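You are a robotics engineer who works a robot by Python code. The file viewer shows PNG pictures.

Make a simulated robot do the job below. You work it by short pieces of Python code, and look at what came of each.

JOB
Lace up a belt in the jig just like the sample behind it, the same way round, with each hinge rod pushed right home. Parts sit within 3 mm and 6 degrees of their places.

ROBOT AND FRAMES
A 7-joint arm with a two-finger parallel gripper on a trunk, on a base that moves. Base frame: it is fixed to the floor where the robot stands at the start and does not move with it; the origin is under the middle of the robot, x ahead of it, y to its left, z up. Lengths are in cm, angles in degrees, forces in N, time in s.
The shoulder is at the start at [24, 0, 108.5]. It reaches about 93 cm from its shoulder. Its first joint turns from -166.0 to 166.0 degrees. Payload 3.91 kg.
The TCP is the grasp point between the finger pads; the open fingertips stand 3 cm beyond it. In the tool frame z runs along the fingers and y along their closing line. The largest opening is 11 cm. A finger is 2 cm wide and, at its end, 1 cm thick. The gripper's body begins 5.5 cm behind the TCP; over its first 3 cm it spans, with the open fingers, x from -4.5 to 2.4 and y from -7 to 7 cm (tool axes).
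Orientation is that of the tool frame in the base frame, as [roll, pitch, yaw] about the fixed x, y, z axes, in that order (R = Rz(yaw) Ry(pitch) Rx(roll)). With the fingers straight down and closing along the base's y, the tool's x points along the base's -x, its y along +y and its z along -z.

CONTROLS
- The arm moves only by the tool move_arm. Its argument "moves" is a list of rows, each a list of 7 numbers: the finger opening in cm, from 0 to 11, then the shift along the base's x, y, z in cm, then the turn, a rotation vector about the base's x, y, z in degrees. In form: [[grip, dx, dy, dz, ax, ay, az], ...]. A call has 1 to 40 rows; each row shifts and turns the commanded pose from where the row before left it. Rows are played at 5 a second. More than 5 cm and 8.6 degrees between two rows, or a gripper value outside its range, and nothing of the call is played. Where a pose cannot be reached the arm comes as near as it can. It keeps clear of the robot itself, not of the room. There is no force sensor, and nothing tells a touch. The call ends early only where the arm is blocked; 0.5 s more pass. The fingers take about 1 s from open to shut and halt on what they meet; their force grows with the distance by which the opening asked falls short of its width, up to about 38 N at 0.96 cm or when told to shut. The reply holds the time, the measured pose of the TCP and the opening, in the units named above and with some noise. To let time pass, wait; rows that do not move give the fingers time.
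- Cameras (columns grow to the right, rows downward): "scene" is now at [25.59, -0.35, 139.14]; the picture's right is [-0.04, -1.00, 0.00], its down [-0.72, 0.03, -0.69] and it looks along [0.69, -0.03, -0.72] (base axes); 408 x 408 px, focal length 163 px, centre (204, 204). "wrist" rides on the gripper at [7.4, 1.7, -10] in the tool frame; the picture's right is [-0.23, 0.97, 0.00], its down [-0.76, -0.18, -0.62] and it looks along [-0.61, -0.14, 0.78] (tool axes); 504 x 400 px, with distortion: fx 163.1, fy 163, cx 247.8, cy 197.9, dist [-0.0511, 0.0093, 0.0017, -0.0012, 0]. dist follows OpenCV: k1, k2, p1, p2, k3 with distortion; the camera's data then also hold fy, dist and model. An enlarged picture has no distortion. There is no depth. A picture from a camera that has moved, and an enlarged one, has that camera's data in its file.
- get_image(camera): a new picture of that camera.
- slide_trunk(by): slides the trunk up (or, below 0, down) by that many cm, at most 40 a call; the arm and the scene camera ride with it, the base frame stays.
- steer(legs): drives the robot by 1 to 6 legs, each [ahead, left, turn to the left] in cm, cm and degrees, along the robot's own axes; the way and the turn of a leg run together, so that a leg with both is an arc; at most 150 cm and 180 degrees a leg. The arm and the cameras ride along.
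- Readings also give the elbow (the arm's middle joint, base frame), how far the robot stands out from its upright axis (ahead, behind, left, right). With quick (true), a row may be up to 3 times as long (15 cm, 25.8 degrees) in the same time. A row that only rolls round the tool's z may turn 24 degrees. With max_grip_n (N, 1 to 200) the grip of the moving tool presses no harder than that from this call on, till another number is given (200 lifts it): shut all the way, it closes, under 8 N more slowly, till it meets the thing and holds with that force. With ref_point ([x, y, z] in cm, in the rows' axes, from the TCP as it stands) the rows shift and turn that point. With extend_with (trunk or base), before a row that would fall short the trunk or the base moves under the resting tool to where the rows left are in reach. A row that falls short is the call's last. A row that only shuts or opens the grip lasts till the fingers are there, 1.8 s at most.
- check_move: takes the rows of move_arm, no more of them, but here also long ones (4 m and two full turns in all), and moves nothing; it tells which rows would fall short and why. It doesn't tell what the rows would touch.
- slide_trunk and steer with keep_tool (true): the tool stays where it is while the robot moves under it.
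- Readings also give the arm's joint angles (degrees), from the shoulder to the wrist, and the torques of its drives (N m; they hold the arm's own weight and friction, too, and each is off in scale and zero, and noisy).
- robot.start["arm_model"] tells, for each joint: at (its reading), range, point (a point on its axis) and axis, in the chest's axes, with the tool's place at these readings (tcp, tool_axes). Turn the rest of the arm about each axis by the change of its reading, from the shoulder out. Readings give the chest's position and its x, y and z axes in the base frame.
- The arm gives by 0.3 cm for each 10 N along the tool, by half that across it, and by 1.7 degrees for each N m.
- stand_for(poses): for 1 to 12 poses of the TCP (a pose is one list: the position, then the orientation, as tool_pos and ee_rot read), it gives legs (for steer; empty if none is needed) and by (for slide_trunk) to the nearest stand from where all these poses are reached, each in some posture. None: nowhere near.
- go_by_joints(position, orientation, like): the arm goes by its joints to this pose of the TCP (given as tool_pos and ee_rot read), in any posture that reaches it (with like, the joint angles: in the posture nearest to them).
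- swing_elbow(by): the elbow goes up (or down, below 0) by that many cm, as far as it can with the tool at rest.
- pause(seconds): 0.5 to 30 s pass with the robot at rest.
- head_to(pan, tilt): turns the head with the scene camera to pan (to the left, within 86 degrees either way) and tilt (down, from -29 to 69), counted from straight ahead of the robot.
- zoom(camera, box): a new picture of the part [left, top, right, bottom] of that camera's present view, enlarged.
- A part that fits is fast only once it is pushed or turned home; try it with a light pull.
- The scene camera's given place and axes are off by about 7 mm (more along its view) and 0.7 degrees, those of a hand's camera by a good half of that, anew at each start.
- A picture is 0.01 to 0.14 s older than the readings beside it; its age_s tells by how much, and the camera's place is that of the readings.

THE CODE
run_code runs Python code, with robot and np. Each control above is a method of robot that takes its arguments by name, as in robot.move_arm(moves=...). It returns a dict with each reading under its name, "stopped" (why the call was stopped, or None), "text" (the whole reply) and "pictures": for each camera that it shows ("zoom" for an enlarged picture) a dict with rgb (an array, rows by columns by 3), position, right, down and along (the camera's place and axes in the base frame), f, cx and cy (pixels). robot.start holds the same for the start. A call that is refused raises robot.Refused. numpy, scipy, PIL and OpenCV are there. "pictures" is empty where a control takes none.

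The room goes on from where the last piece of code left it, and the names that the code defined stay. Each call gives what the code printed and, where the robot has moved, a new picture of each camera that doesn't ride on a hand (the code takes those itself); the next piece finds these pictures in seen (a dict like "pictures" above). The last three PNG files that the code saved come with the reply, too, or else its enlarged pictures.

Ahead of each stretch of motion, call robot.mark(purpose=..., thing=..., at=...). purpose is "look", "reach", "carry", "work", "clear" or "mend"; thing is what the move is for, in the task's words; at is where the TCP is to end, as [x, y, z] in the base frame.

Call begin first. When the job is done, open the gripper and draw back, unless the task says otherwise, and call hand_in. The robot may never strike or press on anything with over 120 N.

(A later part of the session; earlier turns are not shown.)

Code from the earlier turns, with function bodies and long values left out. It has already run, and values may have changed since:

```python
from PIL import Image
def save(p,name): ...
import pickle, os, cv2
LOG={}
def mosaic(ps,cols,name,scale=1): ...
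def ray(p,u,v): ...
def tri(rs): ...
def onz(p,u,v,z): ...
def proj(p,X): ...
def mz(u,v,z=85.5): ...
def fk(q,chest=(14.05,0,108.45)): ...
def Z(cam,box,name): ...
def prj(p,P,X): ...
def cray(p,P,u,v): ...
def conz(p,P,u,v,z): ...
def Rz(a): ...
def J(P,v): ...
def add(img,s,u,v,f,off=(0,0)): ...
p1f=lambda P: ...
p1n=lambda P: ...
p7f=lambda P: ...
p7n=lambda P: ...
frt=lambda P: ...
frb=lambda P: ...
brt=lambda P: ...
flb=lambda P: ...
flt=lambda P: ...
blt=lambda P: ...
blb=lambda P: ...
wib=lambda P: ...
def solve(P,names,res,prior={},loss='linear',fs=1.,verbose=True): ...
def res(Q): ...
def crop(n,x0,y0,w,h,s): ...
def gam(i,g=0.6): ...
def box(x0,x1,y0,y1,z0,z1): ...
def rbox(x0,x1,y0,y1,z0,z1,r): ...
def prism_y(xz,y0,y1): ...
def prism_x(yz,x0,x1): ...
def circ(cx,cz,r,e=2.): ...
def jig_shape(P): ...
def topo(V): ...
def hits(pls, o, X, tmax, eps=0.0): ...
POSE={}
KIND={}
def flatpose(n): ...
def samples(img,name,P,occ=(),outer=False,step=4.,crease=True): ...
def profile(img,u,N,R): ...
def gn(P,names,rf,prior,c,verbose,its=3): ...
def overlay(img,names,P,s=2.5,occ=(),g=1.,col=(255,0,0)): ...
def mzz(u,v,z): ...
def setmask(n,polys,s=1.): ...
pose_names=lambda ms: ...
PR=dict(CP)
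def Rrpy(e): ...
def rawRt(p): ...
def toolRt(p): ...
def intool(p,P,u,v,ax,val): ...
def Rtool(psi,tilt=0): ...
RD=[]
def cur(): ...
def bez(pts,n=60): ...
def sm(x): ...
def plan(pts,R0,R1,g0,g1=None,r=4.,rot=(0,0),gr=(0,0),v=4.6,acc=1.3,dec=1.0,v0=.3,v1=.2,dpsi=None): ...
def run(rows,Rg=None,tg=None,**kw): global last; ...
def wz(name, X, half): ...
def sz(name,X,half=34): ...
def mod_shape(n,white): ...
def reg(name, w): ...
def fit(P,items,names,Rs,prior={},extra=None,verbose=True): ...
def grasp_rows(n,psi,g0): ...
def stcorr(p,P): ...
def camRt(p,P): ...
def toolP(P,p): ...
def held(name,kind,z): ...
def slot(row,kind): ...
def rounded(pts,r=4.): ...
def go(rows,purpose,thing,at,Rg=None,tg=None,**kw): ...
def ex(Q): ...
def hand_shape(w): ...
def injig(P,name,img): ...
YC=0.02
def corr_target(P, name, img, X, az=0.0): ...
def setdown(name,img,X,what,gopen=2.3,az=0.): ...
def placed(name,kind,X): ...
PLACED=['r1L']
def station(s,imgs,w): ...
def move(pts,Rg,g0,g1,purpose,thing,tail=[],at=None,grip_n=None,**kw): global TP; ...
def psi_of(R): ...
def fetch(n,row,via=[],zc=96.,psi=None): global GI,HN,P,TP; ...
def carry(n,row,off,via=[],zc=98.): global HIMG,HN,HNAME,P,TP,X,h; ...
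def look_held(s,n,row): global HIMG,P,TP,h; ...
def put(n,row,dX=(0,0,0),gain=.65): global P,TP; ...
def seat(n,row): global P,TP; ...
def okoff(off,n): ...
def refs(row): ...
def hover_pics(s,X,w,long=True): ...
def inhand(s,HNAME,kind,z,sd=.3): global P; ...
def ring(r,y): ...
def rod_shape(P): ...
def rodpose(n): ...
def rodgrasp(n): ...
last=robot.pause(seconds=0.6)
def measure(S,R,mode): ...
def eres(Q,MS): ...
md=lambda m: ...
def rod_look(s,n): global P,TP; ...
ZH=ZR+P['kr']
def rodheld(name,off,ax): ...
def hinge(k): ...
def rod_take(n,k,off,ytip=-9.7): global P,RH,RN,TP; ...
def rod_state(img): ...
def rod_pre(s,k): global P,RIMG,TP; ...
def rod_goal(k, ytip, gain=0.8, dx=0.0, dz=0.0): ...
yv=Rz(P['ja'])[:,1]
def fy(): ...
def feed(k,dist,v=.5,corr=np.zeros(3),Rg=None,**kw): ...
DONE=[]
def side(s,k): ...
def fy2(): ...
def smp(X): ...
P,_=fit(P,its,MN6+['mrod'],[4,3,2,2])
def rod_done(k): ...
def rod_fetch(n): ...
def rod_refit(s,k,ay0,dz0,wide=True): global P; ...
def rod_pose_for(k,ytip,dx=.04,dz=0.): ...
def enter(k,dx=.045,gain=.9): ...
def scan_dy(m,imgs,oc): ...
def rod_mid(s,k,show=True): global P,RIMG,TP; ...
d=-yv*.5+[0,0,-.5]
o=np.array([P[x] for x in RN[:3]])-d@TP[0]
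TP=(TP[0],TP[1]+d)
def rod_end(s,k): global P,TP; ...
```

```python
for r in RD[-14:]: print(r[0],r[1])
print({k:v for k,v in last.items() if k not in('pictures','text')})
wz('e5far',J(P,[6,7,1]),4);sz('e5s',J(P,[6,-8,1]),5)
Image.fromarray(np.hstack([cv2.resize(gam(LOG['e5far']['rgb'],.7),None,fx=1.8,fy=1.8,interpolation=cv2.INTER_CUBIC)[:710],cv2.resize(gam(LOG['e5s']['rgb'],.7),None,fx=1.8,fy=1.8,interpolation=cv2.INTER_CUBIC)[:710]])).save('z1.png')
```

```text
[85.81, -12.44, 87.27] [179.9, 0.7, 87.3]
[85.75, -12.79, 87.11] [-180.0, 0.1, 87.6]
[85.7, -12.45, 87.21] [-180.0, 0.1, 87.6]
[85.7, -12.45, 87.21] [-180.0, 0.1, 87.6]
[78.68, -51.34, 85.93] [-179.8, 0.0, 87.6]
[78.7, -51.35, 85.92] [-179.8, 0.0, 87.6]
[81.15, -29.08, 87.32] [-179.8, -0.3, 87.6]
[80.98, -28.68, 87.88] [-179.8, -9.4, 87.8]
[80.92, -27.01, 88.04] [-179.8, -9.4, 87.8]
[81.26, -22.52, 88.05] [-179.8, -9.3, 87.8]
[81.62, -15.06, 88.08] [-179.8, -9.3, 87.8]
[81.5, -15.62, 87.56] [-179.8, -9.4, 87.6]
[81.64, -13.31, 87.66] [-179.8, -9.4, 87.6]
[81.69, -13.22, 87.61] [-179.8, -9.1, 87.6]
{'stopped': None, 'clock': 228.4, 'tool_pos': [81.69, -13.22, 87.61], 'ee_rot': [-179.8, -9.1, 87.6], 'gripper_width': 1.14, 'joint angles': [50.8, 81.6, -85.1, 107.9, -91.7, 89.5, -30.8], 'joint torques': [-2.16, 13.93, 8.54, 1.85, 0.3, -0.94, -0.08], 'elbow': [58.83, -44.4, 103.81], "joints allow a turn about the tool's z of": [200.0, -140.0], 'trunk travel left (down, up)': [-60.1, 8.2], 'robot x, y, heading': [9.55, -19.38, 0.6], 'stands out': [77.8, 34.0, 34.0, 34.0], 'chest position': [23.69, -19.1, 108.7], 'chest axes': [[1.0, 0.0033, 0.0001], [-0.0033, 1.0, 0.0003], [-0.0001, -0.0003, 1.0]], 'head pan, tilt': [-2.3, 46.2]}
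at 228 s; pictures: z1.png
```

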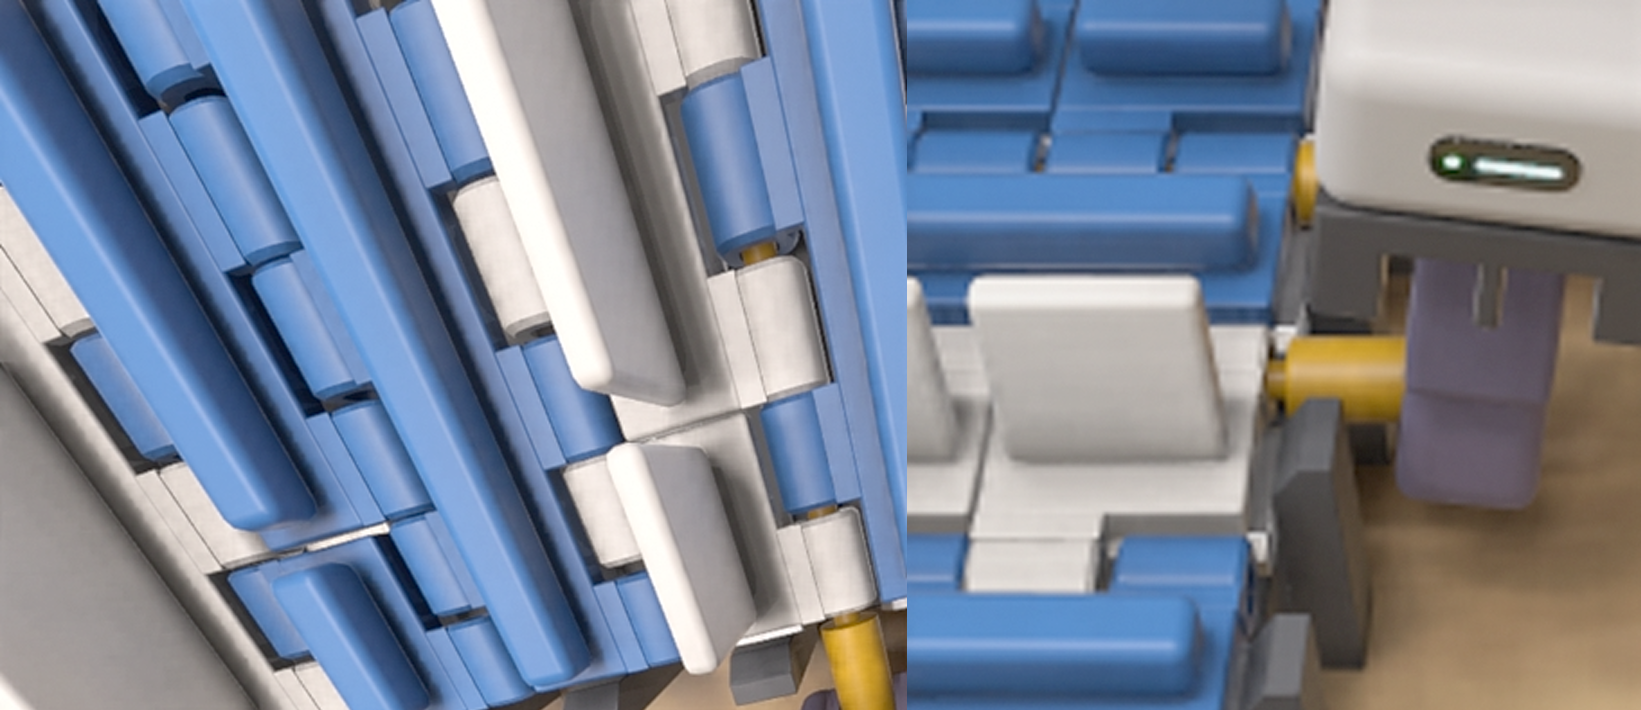

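```python
feed(5,0.19,v=.15)
gap=rod_end('eq5c',5)
```

```text
2 rows; stopped: None | tcp [ 81.62 -13.22  87.5 ] read [81.7, -13.21, 87.61] [-179.8, -8.9, 87.5] grip 1.14 q [50.6, 81.6, -85.1, 107.8, -91.7, 89.7, -30.7] elbow [59.05, -44.09, 103.69] tq [-5.11, 13.13, 8.89, 2.91, 0.75, -2.13, -0.07]
   err [-0.061 -0.201  0.034] [-0.67  0.57 -0.05]
   force -10.6
{'r5L': [-0.03, 0.02], 'r5S': [0.02, 0.16], 'r6L': [-0.03, 0.2], 'r6S': [0.05, 0.09]}
rod [ 0.048 -7.919 -0.014] in hand [2.86 0.01 2.22] gap 0.177 force (np.float64(-10.6), -9.5)
at 229 s; pictures: scene, z1.png
```

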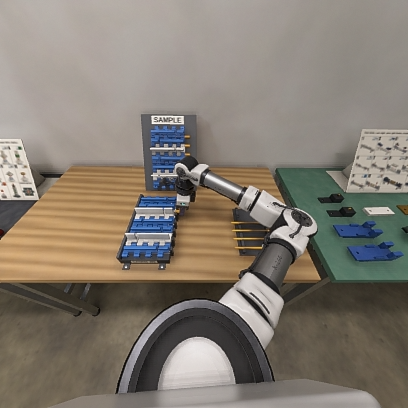

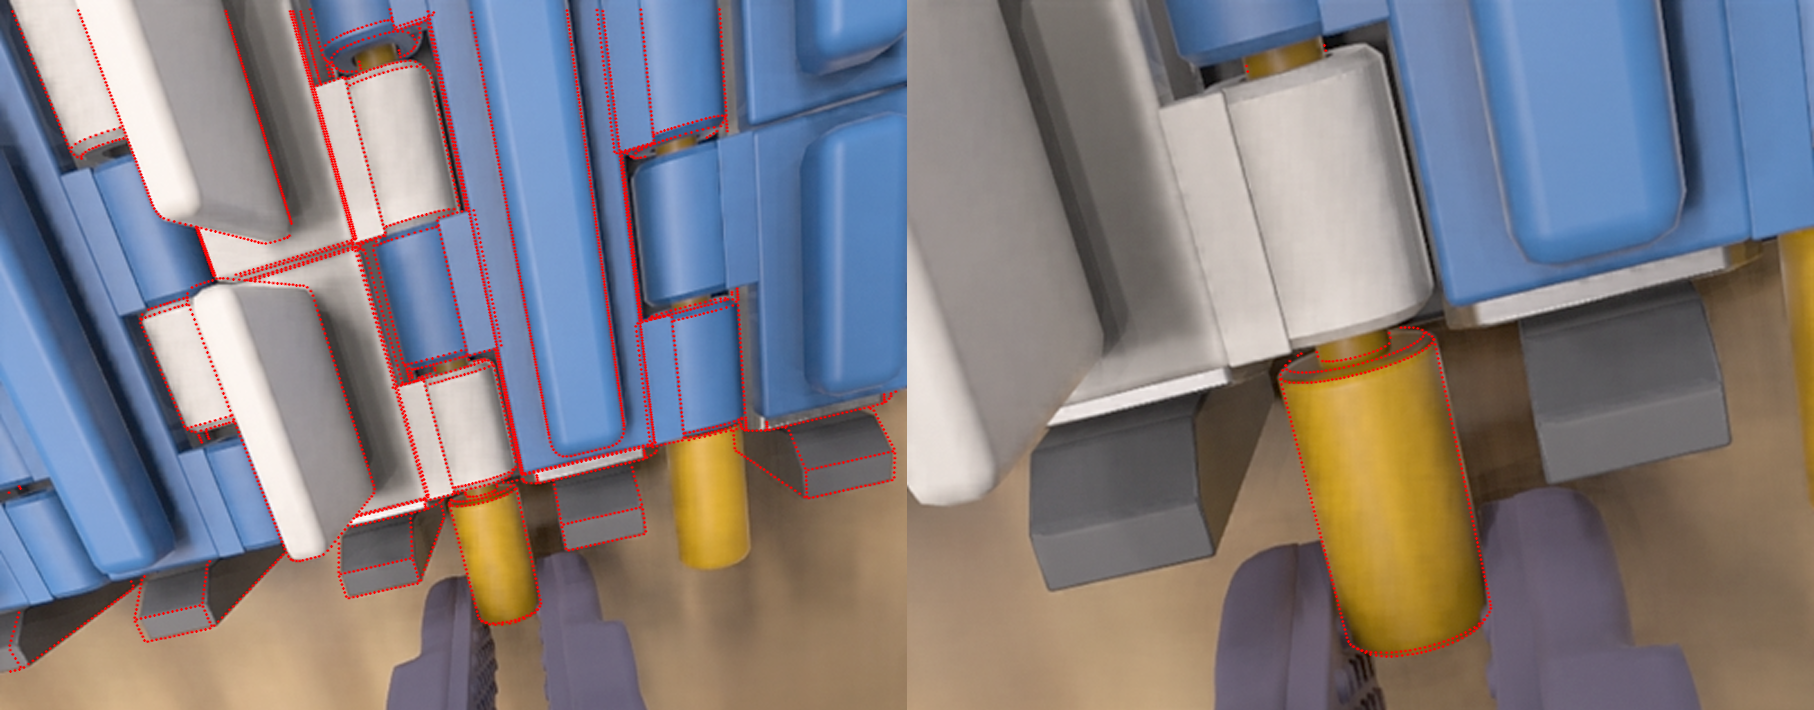

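```python
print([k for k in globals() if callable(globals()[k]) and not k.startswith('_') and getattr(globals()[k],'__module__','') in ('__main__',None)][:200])
print({k:round(float(v),3) for k,v in P.items() if len(k)<=4 and not k.startswith(('r1','r2','r3','r4','r5','r6','r7'))})
wz('e5h',J(P,[6,-8,.5]),1.5);sz('e5s',J(P,[6,-8,1]),8)
Image.fromarray(np.hstack([cv2.resize(gam(LOG['e5h']['rgb'],.5),None,fx=1.8,fy=1.8,interpolation=cv2.INTER_CUBIC)[:710],cv2.resize(gam(LOG['e5s']['rgb'],.5),None,fx=1.8,fy=1.8,interpolation=cv2.INTER_CUBIC)[:710]])).save('z1.png')
print([k for k in LOG if 'q6' in k or '6' in k[-3:]])
```

```text
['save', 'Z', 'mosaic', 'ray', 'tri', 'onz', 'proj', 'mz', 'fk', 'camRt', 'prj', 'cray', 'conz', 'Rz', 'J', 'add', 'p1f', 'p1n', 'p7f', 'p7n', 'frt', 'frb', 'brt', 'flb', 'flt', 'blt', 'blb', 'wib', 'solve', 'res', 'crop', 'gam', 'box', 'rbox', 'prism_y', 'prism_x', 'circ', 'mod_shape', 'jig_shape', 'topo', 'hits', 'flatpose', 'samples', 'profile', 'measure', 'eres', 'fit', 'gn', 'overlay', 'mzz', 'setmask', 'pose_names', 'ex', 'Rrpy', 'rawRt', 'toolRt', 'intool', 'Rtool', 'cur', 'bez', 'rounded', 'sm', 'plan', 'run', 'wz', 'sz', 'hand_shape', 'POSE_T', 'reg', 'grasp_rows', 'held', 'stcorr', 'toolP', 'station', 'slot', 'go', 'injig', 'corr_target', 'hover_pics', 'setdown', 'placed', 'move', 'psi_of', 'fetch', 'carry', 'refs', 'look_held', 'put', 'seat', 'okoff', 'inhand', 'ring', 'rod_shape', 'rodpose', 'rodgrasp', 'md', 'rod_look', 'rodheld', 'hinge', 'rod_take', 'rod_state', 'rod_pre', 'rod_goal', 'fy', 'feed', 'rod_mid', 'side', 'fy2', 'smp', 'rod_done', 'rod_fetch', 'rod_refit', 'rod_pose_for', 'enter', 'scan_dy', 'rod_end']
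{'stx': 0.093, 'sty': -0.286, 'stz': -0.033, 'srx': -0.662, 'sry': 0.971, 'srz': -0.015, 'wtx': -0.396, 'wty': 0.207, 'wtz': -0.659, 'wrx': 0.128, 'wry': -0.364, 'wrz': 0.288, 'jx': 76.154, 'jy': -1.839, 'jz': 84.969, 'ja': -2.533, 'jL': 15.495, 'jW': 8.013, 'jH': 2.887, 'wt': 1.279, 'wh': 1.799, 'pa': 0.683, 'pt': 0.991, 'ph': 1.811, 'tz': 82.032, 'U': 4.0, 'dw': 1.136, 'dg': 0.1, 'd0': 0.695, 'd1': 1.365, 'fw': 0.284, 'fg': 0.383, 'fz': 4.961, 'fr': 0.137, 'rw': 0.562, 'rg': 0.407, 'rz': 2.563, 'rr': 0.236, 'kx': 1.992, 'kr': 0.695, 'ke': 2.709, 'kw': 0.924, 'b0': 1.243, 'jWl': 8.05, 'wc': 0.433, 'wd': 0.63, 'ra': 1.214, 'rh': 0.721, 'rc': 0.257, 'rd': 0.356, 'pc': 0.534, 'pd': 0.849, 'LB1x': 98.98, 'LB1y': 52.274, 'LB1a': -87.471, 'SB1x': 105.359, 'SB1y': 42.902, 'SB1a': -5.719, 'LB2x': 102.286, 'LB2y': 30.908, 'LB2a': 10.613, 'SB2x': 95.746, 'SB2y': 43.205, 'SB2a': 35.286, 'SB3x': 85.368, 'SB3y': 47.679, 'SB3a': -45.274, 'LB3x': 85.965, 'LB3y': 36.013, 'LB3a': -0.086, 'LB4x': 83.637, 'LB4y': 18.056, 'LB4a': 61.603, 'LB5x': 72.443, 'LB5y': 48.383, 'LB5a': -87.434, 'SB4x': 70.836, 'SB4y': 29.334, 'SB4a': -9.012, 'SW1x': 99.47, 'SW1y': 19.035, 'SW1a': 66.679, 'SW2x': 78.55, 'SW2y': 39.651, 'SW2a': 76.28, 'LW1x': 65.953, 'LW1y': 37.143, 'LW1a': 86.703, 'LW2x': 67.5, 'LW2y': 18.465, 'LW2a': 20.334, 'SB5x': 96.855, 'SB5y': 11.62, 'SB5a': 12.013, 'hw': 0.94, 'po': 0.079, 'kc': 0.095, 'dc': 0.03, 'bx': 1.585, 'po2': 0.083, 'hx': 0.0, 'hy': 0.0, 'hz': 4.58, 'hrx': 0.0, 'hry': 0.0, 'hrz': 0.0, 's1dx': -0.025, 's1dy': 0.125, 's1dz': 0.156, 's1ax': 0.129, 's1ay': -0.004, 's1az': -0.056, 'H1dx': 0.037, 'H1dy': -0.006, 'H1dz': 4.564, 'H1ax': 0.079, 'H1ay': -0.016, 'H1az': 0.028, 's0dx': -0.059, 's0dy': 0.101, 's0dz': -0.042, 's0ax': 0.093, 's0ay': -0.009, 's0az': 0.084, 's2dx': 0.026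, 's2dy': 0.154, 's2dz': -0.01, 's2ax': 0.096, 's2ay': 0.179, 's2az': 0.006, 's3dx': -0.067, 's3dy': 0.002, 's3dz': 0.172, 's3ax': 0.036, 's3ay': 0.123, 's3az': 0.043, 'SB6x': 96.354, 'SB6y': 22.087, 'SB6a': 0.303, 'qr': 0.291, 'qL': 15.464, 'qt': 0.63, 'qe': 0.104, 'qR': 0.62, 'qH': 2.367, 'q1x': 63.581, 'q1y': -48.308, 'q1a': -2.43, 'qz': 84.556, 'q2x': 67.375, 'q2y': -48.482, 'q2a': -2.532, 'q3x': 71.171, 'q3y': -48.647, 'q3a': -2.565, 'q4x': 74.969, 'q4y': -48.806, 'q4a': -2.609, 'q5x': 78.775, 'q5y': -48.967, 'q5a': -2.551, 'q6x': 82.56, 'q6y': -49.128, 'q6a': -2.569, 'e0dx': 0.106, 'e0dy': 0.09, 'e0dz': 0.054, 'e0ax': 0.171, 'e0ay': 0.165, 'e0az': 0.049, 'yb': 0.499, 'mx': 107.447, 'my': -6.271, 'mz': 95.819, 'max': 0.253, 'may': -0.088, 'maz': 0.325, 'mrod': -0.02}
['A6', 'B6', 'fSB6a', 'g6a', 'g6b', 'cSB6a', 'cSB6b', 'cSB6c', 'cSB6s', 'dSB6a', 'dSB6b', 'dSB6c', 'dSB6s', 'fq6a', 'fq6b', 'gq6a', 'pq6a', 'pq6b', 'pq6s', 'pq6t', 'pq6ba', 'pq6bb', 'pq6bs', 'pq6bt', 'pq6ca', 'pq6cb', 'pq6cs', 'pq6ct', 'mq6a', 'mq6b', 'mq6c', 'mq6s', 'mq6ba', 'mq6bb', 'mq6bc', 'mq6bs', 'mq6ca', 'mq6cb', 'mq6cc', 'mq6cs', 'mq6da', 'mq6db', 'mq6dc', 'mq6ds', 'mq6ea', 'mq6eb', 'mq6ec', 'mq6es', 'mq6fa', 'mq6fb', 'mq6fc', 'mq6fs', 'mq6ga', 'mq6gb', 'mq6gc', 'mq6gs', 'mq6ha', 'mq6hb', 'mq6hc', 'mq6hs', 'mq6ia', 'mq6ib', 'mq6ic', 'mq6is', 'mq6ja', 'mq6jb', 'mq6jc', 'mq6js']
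at 229 s; pictures: z1.png
```

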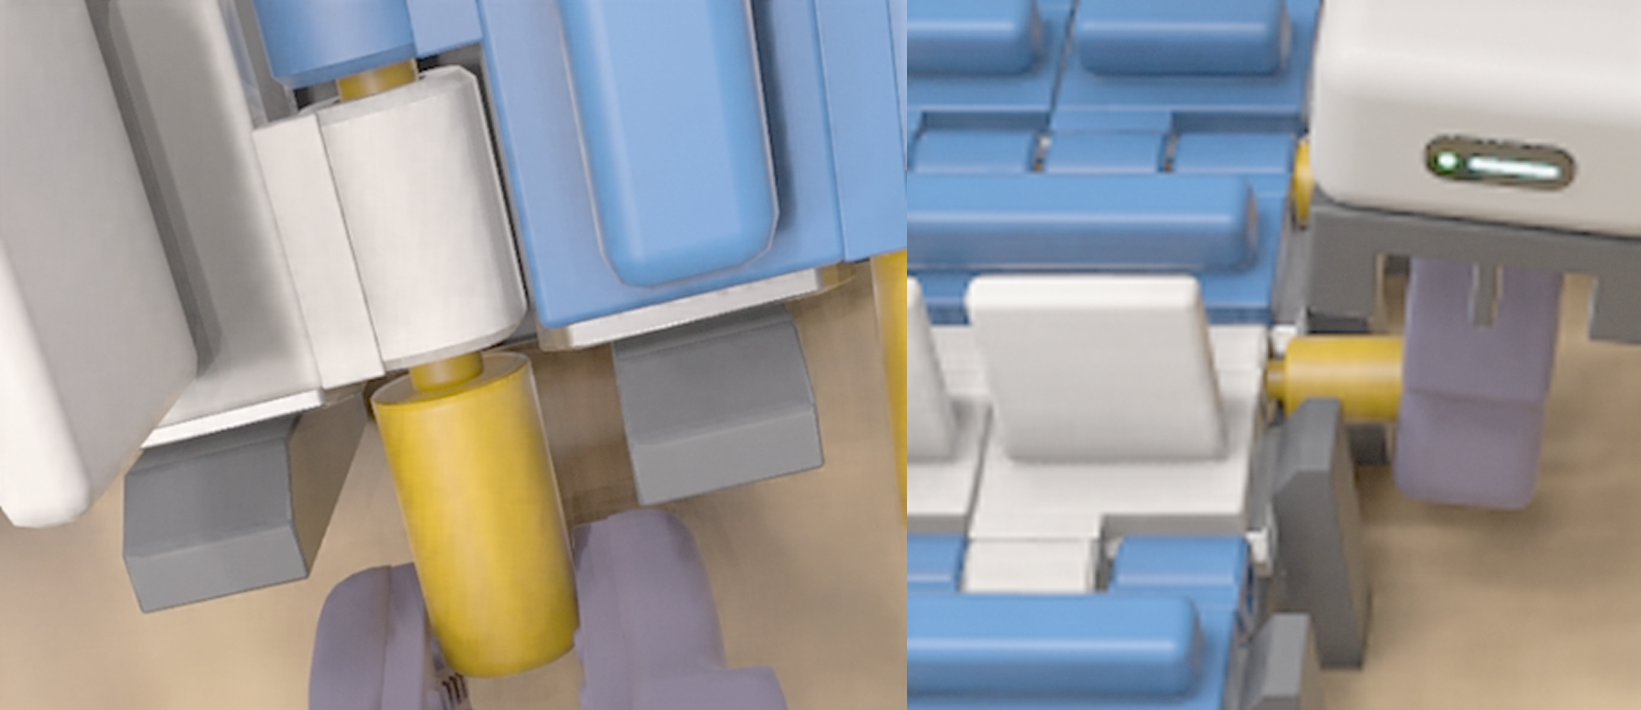

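```python
print(TP[1], cur()[1])
move([TP[1]-yv*0.55],TP[0],0,0,'work','hinge rod in hinge 5 (light pull)',v=.2,acc=.25,dec=.2,v0=.15,v1=.1);print(fy2())
gap=rod_end('eq5d',5)
```

```text
[ 81.68175611 -13.20105692  87.45998054] [ 81.6225413  -13.22155927  87.4951005 ]
3 rows; stopped: None | tcp [ 81.67 -13.22  87.57] read [81.74, -13.35, 87.46] [-179.8, -9.3, 87.6] grip 1.14 q [51.1, 81.5, -85.1, 107.9, -91.6, 89.4, -31.2] elbow [58.51, -44.22, 103.53] tq [-0.15, 13.51, 8.33, 1.59, 0.07, -0.13, -0.16]
   err [0.017 0.531 0.109] [-0.18  0.43  0.06]
(np.float64(-0.3), -0.5)
!! reckoned and read pose differ [-0.01 -0.37 -0.08  0.07 -0.17 -0.03]
{'r5L': [-0.04, 0.04], 'r5S': [0.01, 0.16], 'r6L': [-0.03, 0.2], 'r6S': [0.05, 0.09]}
rod [ 0.054 -8.182 -0.011] in hand [2.7  0.   2.24] gap 0.441 force (np.float64(-0.3), -0.5)
at 230 s; pictures: scene, z1.png
```

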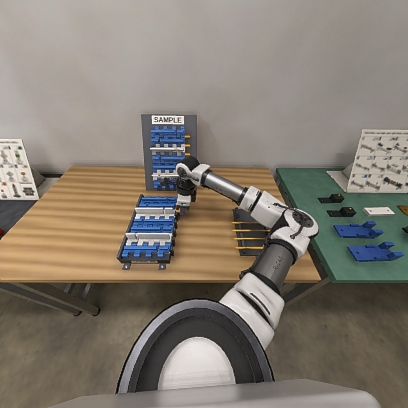

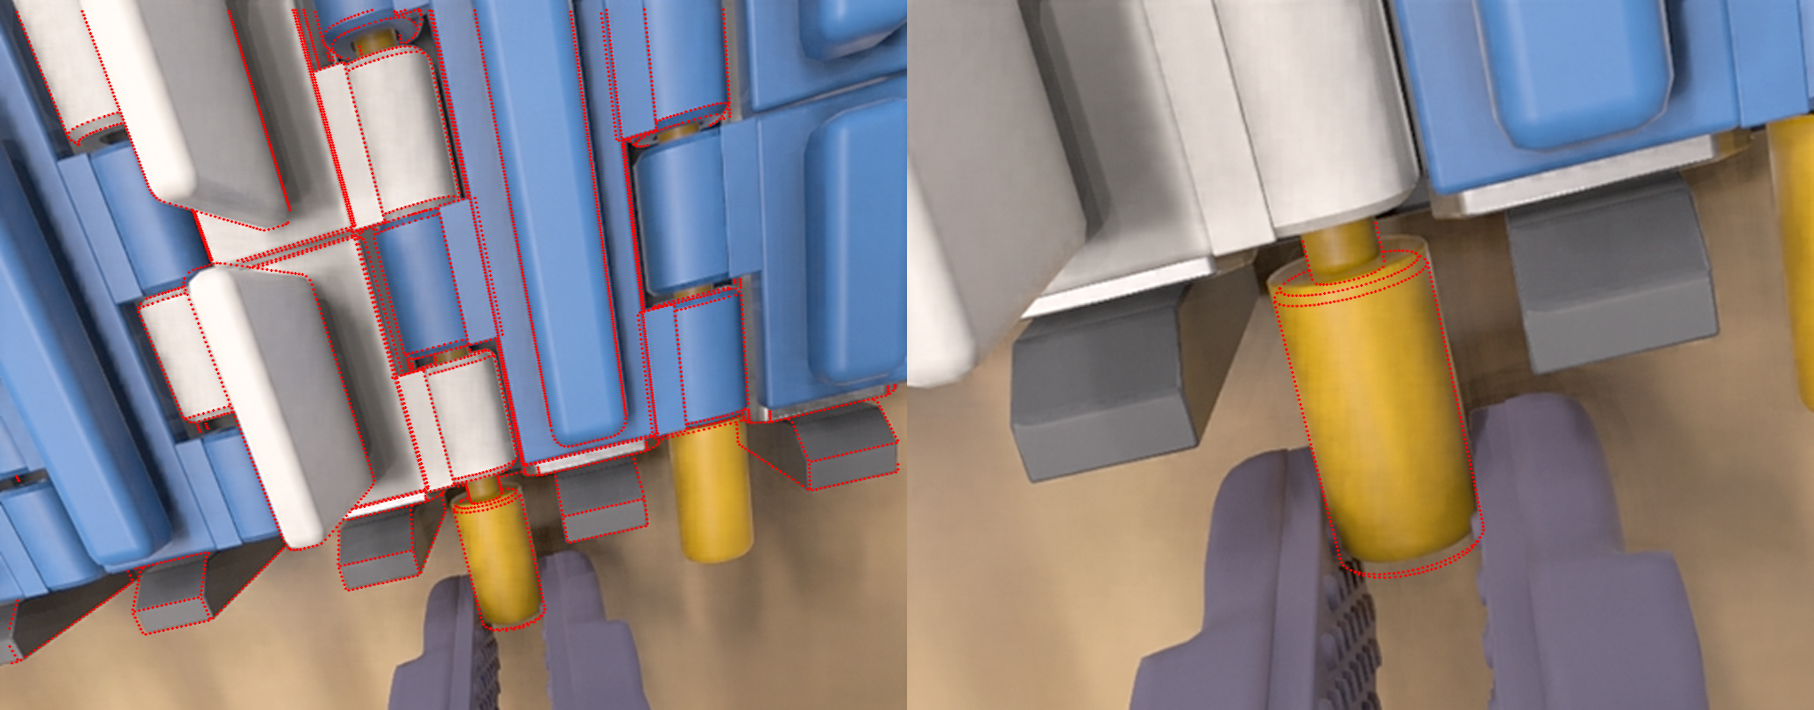

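```python
for r in RD[-26:]: print(r[0],r[1])
ims=[]
for s in ['mq6b','mq6c','mq6d','mq6e','mq6f','mq6g','mq6h','mq6i','mq6j']:
    im=gam(LOG[s+'c']['rgb'],.6).copy();cv2.putText(im,s,(5,25),0,.8,(255,0,0),2);ims.append(im)
mosaic(ims,3,'z1.png')
print(LOG['mq6jc'].keys())
```

```text
[85.1, -27.29, 87.15] [-179.9, -0.3, 87.6]
[85.08, -25.08, 87.14] [-179.9, -0.3, 87.5]
[85.18, -21.65, 87.21] [-179.9, -0.3, 87.6]
[85.44, -17.42, 87.13] [-179.9, -0.3, 87.6]
[85.78, -12.87, 87.24] [-179.9, -0.3, 87.6]
[85.6, -12.37, 87.14] [-179.9, -0.3, 87.6]
[85.61, -12.06, 87.25] [-179.9, -0.2, 87.5]
[85.76, -12.23, 87.19] [-179.9, -0.3, 87.6]
[85.69, -12.69, 87.19] [180.0, 0.2, 87.5]
[85.82, -12.47, 87.26] [-180.0, 0.5, 87.5]
[85.81, -12.44, 87.27] [179.9, 0.7, 87.3]
[85.75, -12.79, 87.11] [-180.0, 0.1, 87.6]
[85.7, -12.45, 87.21] [-180.0, 0.1, 87.6]
[85.7, -12.45, 87.21] [-180.0, 0.1, 87.6]
[78.68, -51.34, 85.93] [-179.8, 0.0, 87.6]
[78.7, -51.35, 85.92] [-179.8, 0.0, 87.6]
[81.15, -29.08, 87.32] [-179.8, -0.3, 87.6]
[80.98, -28.68, 87.88] [-179.8, -9.4, 87.8]
[80.92, -27.01, 88.04] [-179.8, -9.4, 87.8]
[81.26, -22.52, 88.05] [-179.8, -9.3, 87.8]
[81.62, -15.06, 88.08] [-179.8, -9.3, 87.8]
[81.5, -15.62, 87.56] [-179.8, -9.4, 87.6]
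[81.64, -13.31, 87.66] [-179.8, -9.4, 87.6]
[81.69, -13.22, 87.61] [-179.8, -9.1, 87.6]
[81.7, -13.21, 87.61] [-179.8, -8.9, 87.5]
[81.74, -13.35, 87.46] [-179.8, -9.3, 87.6]
dict_keys(['position', 'right', 'down', 'along', 'f', 'cx', 'cy', 'age_s', 'rgb', 'cam', 'tool', 'w', 'st', 'rs'])
at 230 s; pictures: z1.png
```

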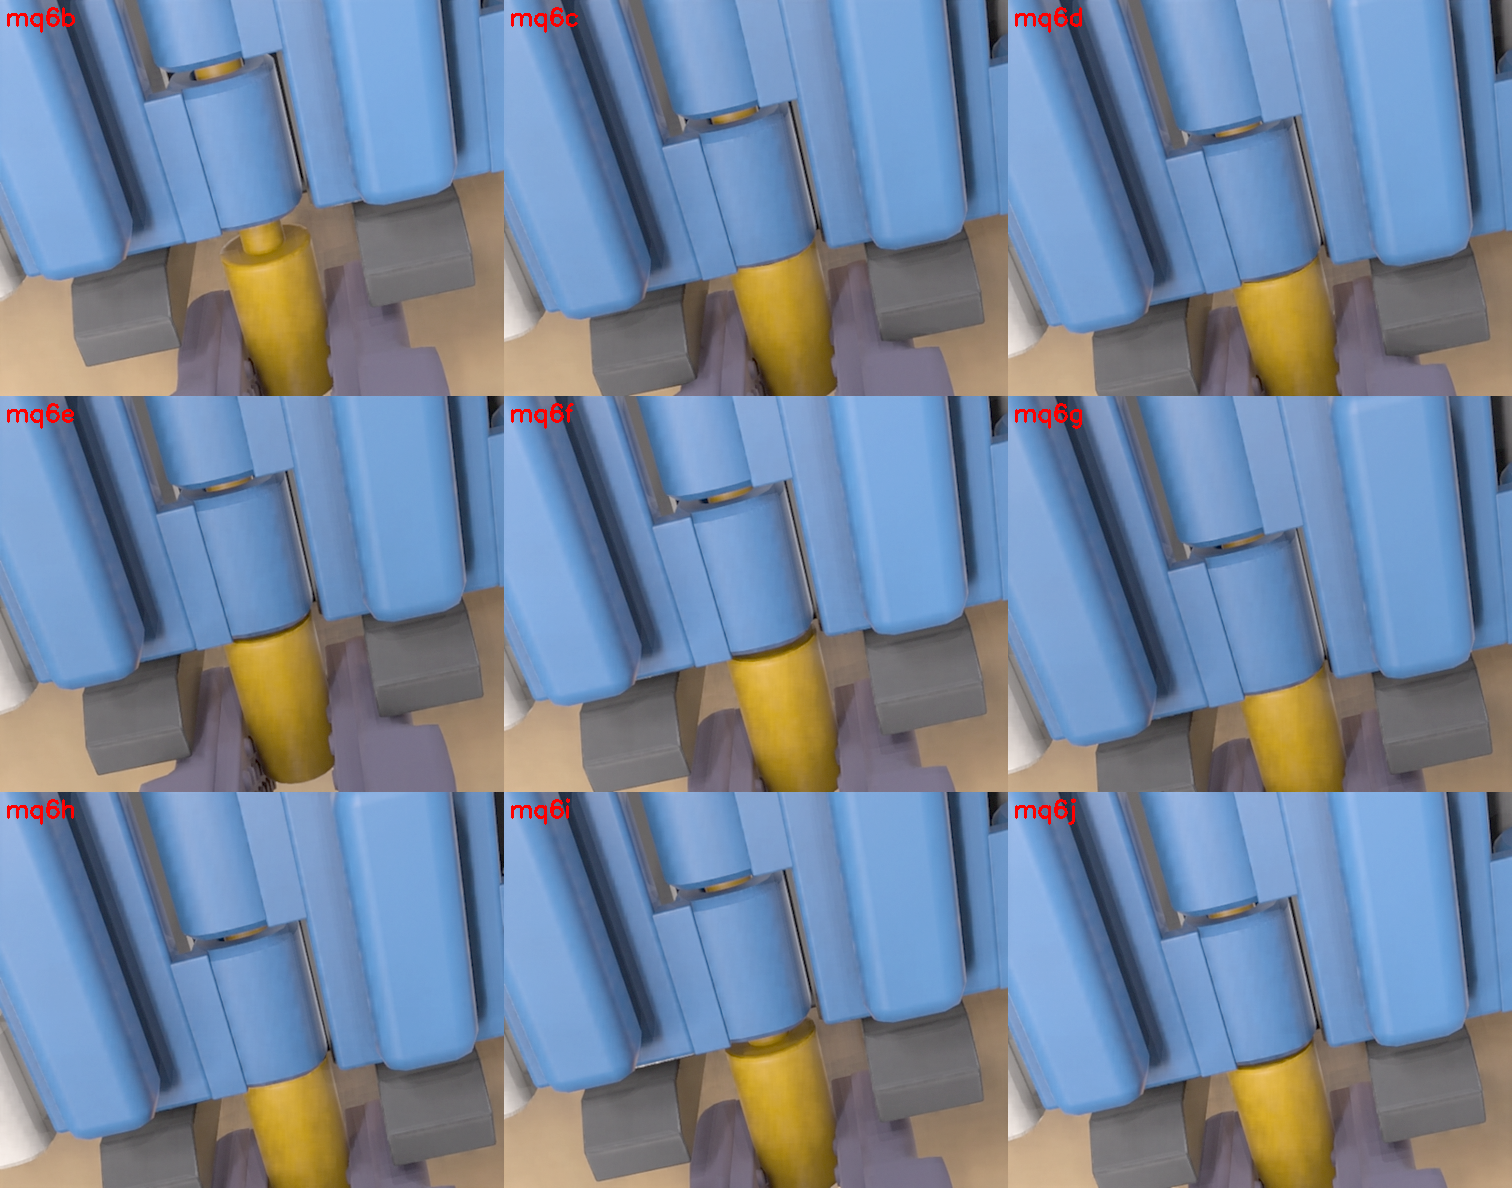

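```python
sz('e5f',J(P,[6,5.5,1]),8);sz('e5g',J(P,[6,0,1]),34)
a=cv2.resize(gam(LOG['e5f']['rgb'],.6),None,fx=2.2,fy=2.2,interpolation=cv2.INTER_CUBIC);b=cv2.resize(gam(LOG['e5g']['rgb'],.6),None,fx=2.2,fy=2.2,interpolation=cv2.INTER_CUBIC)
Image.fromarray(np.hstack([a,b])).save('z1.png')
Z('wrist',[150,0,350,150],'e5w')
Image.fromarray(np.hstack([cv2.resize(gam(LOG['e5w']['rgb'],.6),None,fx=1.8,fy=1.8,interpolation=cv2.INTER_CUBIC),overlay('e5w',PLACED+['jig'],P,1.8,g=.6)])).save('z2.png')
print({m:np.round(np.array([P[m+'dx'],P[m+'dy']])-slot(int(m[1]),KIND[m])[:2]-[0,YC],2).tolist()+[round(P[m+'az'],2),round(P[m+'dz'],2)] for m in PLACED},YC)
```

```text
{'r1L': [-0.04, -0.01, -0.02, 0.09], 'r1S': [-0.04, -0.09, 0.05, 0.1], 'r2L': [0.04, -0.05, -0.16, 0.09], 'r2S': [0.02, 0.01, 0.11, 0.09], 'r3L': [0.05, -0.01, -0.17, 0.09], 'r3S': [-0.01, -0.01, -0.16, 0.09], 'r4L': [0.04, 0.04, -0.25, 0.09], 'r4S': [0.06, 0.08, 0.17, 0.09], 'r5L': [-0.04, 0.04, 0.31, 0.09], 'r5S': [0.01, 0.16, 1.05, 0.09], 'r6L': [-0.03, 0.2, -0.08, 0.09], 'r6S': [0.05, 0.09, -0.12, 0.09], 'r7L': [0.05, 0.07, -0.2, 0.09], 'r7S': [0.02, 0.19, -0.48, 0.09]} 0.02
at 230 s; pictures: z1.png, z2.png
```

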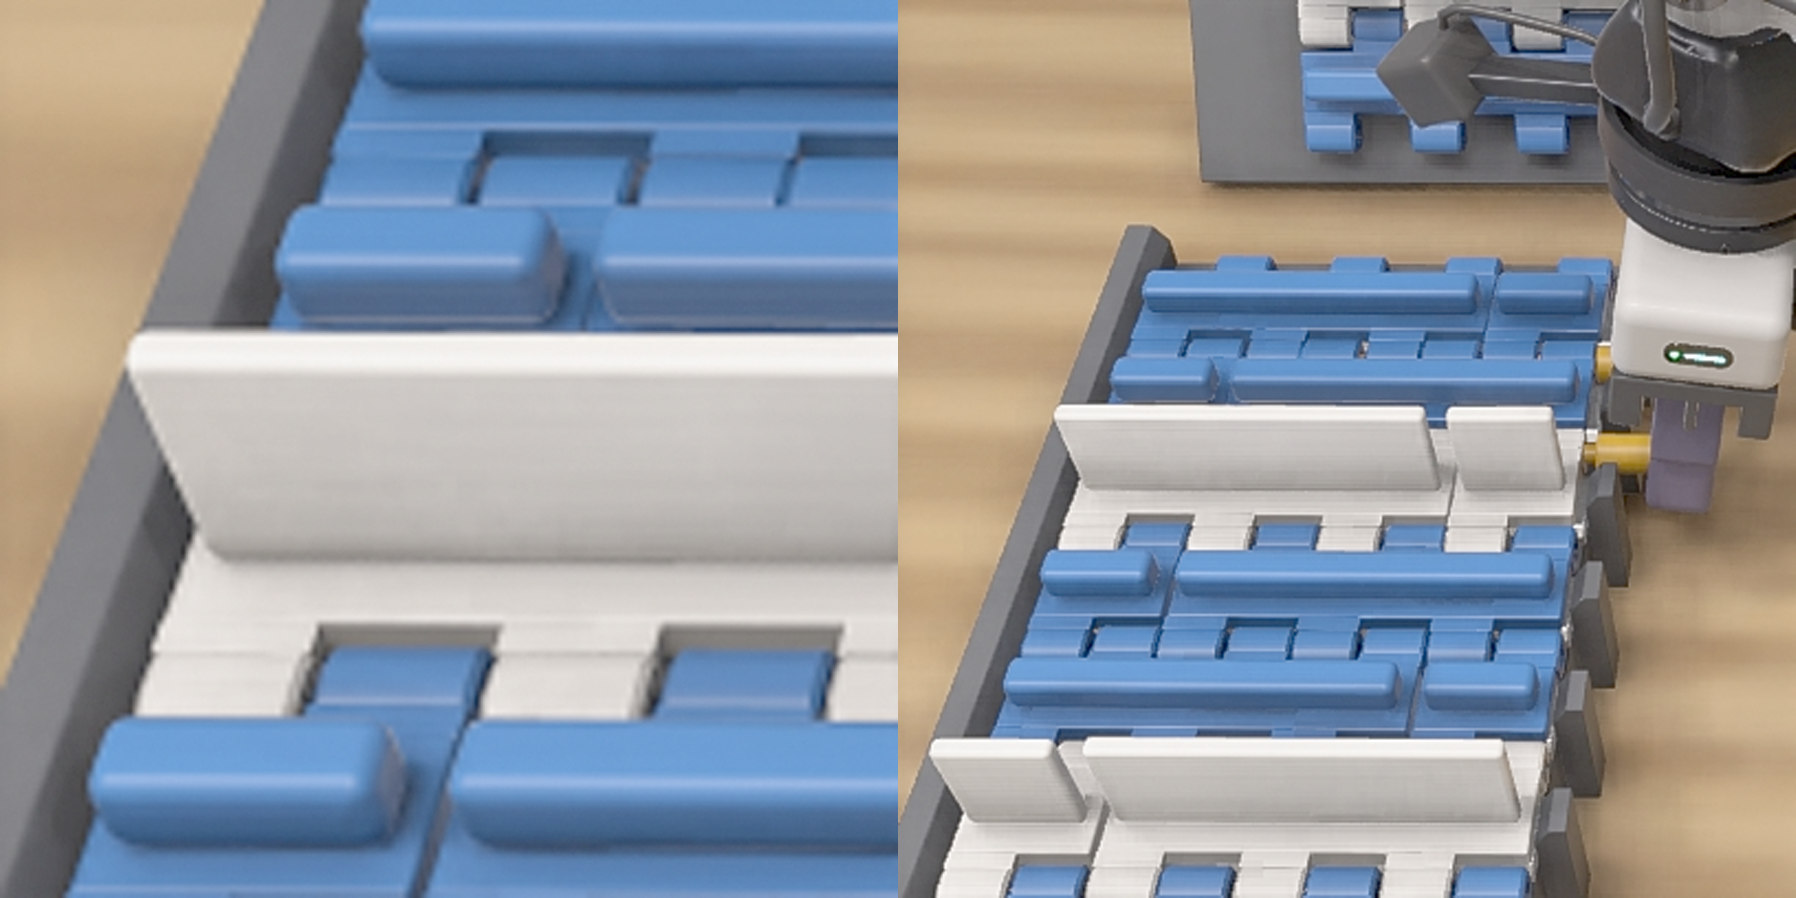

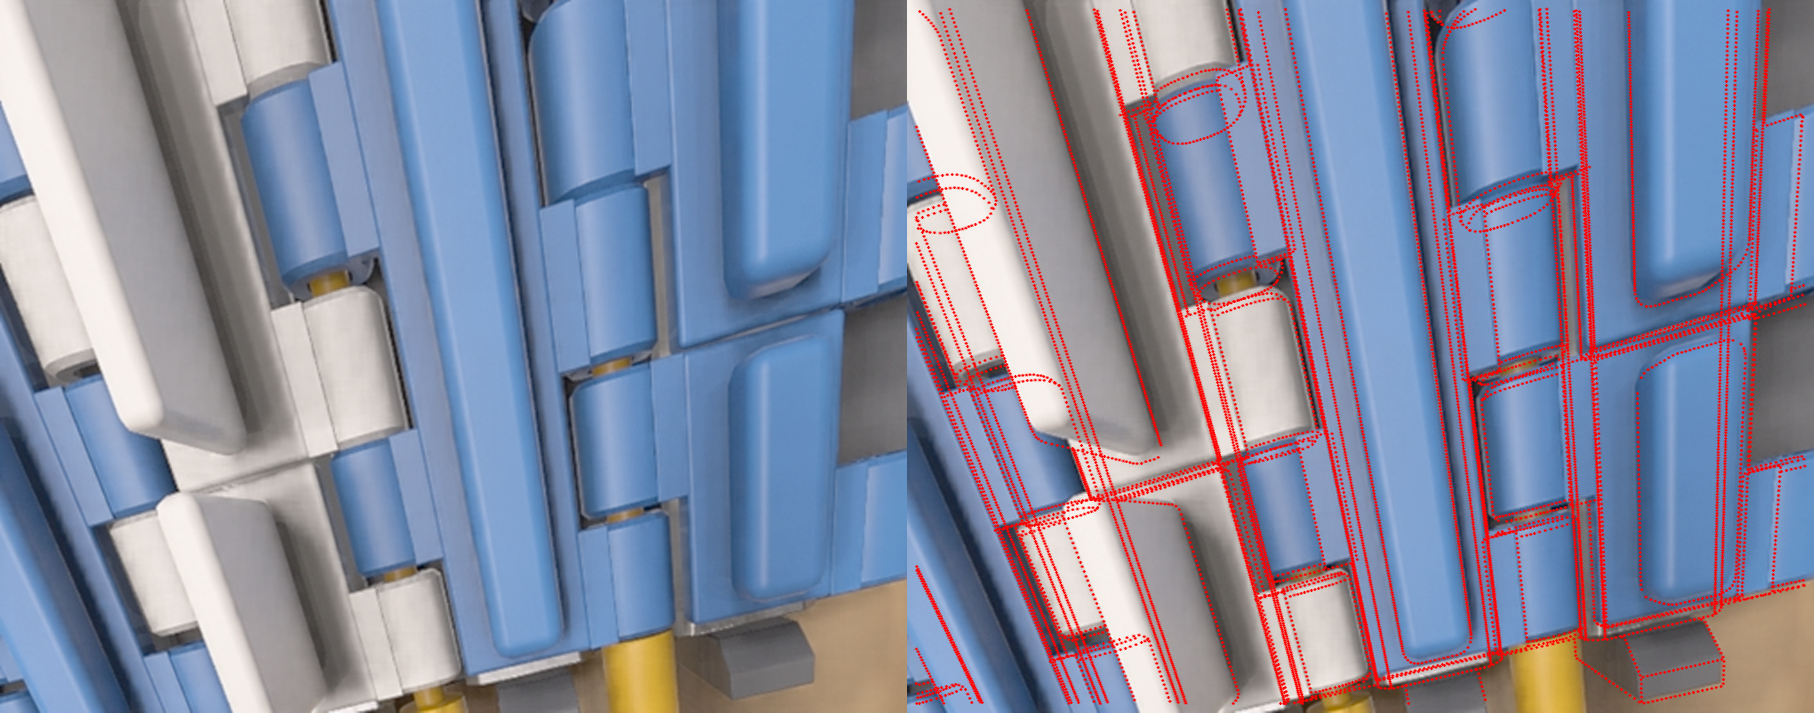

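```python
def rod_xyz(s,k,Y0,show=True):
    # free fit of the rod's place from both cameras' stored pictures of station s
    global P
    n=f'done{k}';xk=hinge(k)[0];near=[m for m in PLACED if m[1] in(str(k),str(k+1))];rf=[m for m in PLACED if abs(int(m[1])-k-.5)<3]
    Q=dict(P);Q.update({n+'dx':float(xk+.04),n+'dy':Y0,n+'dz':ZH-.08});pr=dict(PR);pr.update({n+'dx':(xk,.2),n+'dy':(Y0,.3),n+'dz':(ZH-.08,.3)})
    ir=[(s+i,n,'yellow',['jig']+near) for i in 'acs']+[(s+'c',n,'any',['jig']+near)]
    Q,MS=fit(Q,ir,[n+'dx',n+'dy',n+'dz'],[6,4,3,2],pr,verbose=False)
    print(s,'rod',np.round([Q[n+'dx']-(4*k-14),Q[n+'dy'],Q[n+'dz']-ZH],3));return Q
for s,Y0 in (('eq5',-8.15),('eq5b',-7.92),('eq5c',-7.92),('eq5d',-8.05)): Q=rod_xyz(s,5,Y0)
o=overlay('eq5ds',['done5','jig','r5S'],Q,8,occ=['done5','jig']+PLACED,g=.6);c=(prj(LOG['eq5ds'],Q,J(Q,[6,-8,.8]))*8).astype(int)
Image.fromarray(np.hstack([o[c[1]-350:c[1]+350,c[0]-450:c[0]+450],overlay('eq5dc',['done5'],Q,1.8,occ=['done5','jig','r5S'],g=.6)[:700]])).save('z1.png')
```

```text
eq5 rod [ 0.02  -8.147 -0.013]
eq5b rod [ 3.00e-02 -7.92e+00 -5.00e-03]
eq5c rod [ 3.600e-02 -7.916e+00 -5.000e-03]
eq5d rod [ 0.039 -8.044  0.   ]
at 230 s; pictures: z1.png
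```

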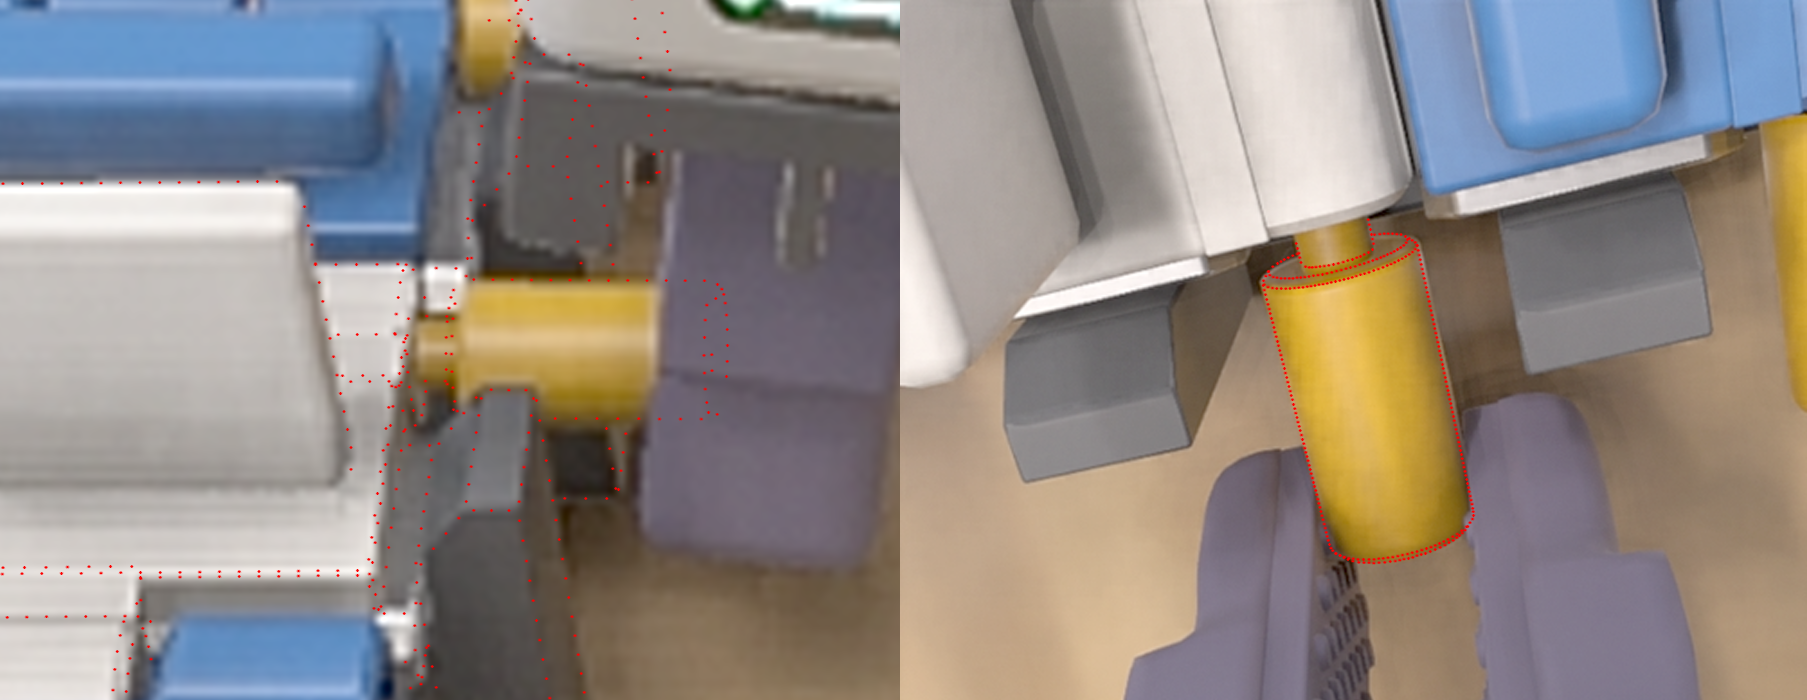

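```python
xv=Rz(P['ja'])[:,0]
P['done5dy']=-8.045
for x,v in zip(RN[:3],(J(P,[6.04,-8.045,ZH])-TP[1])@TP[0]): P[x]=float(v)
move([TP[1]+yv*0.36-xv*.05+[0,0,-.03]],TP[0],0,0,'work','hinge rod into hinge 5',v=.2,acc=.25,dec=.2,v0=.15,v1=.1);print(fy2())
gap=rod_end('eq5e',5);Q=rod_xyz('eq5e',5,P['done5dy'])
```

```text
2 rows; stopped: None | tcp [ 81.68 -13.18  87.43] read [81.66, -13.2, 87.52] [-179.9, -9.1, 87.5] grip 1.14 q [50.8, 81.6, -85.1, 107.9, -91.7, 89.5, -30.7] elbow [58.95, -44.07, 103.67] tq [-1.59, 12.95, 8.02, 3.05, 0.68, -0.78, -0.14]
   err [ 0.021 -0.228 -0.041] [-0.6   0.34 -0.29]
(np.float64(-3.3), -3.4)
{'r5L': [-0.03, 0.03], 'r5S': [0.02, 0.17], 'r6L': [-0.03, 0.2], 'r6S': [0.05, 0.09]}
rod [ 0.059 -7.921 -0.025] in hand [2.86 0.01 2.22] gap 0.185 force (np.float64(-3.3), -3.4)
eq5e rod [ 0.045 -7.921 -0.023]
at 231 s; pictures: scene, z1.png
```

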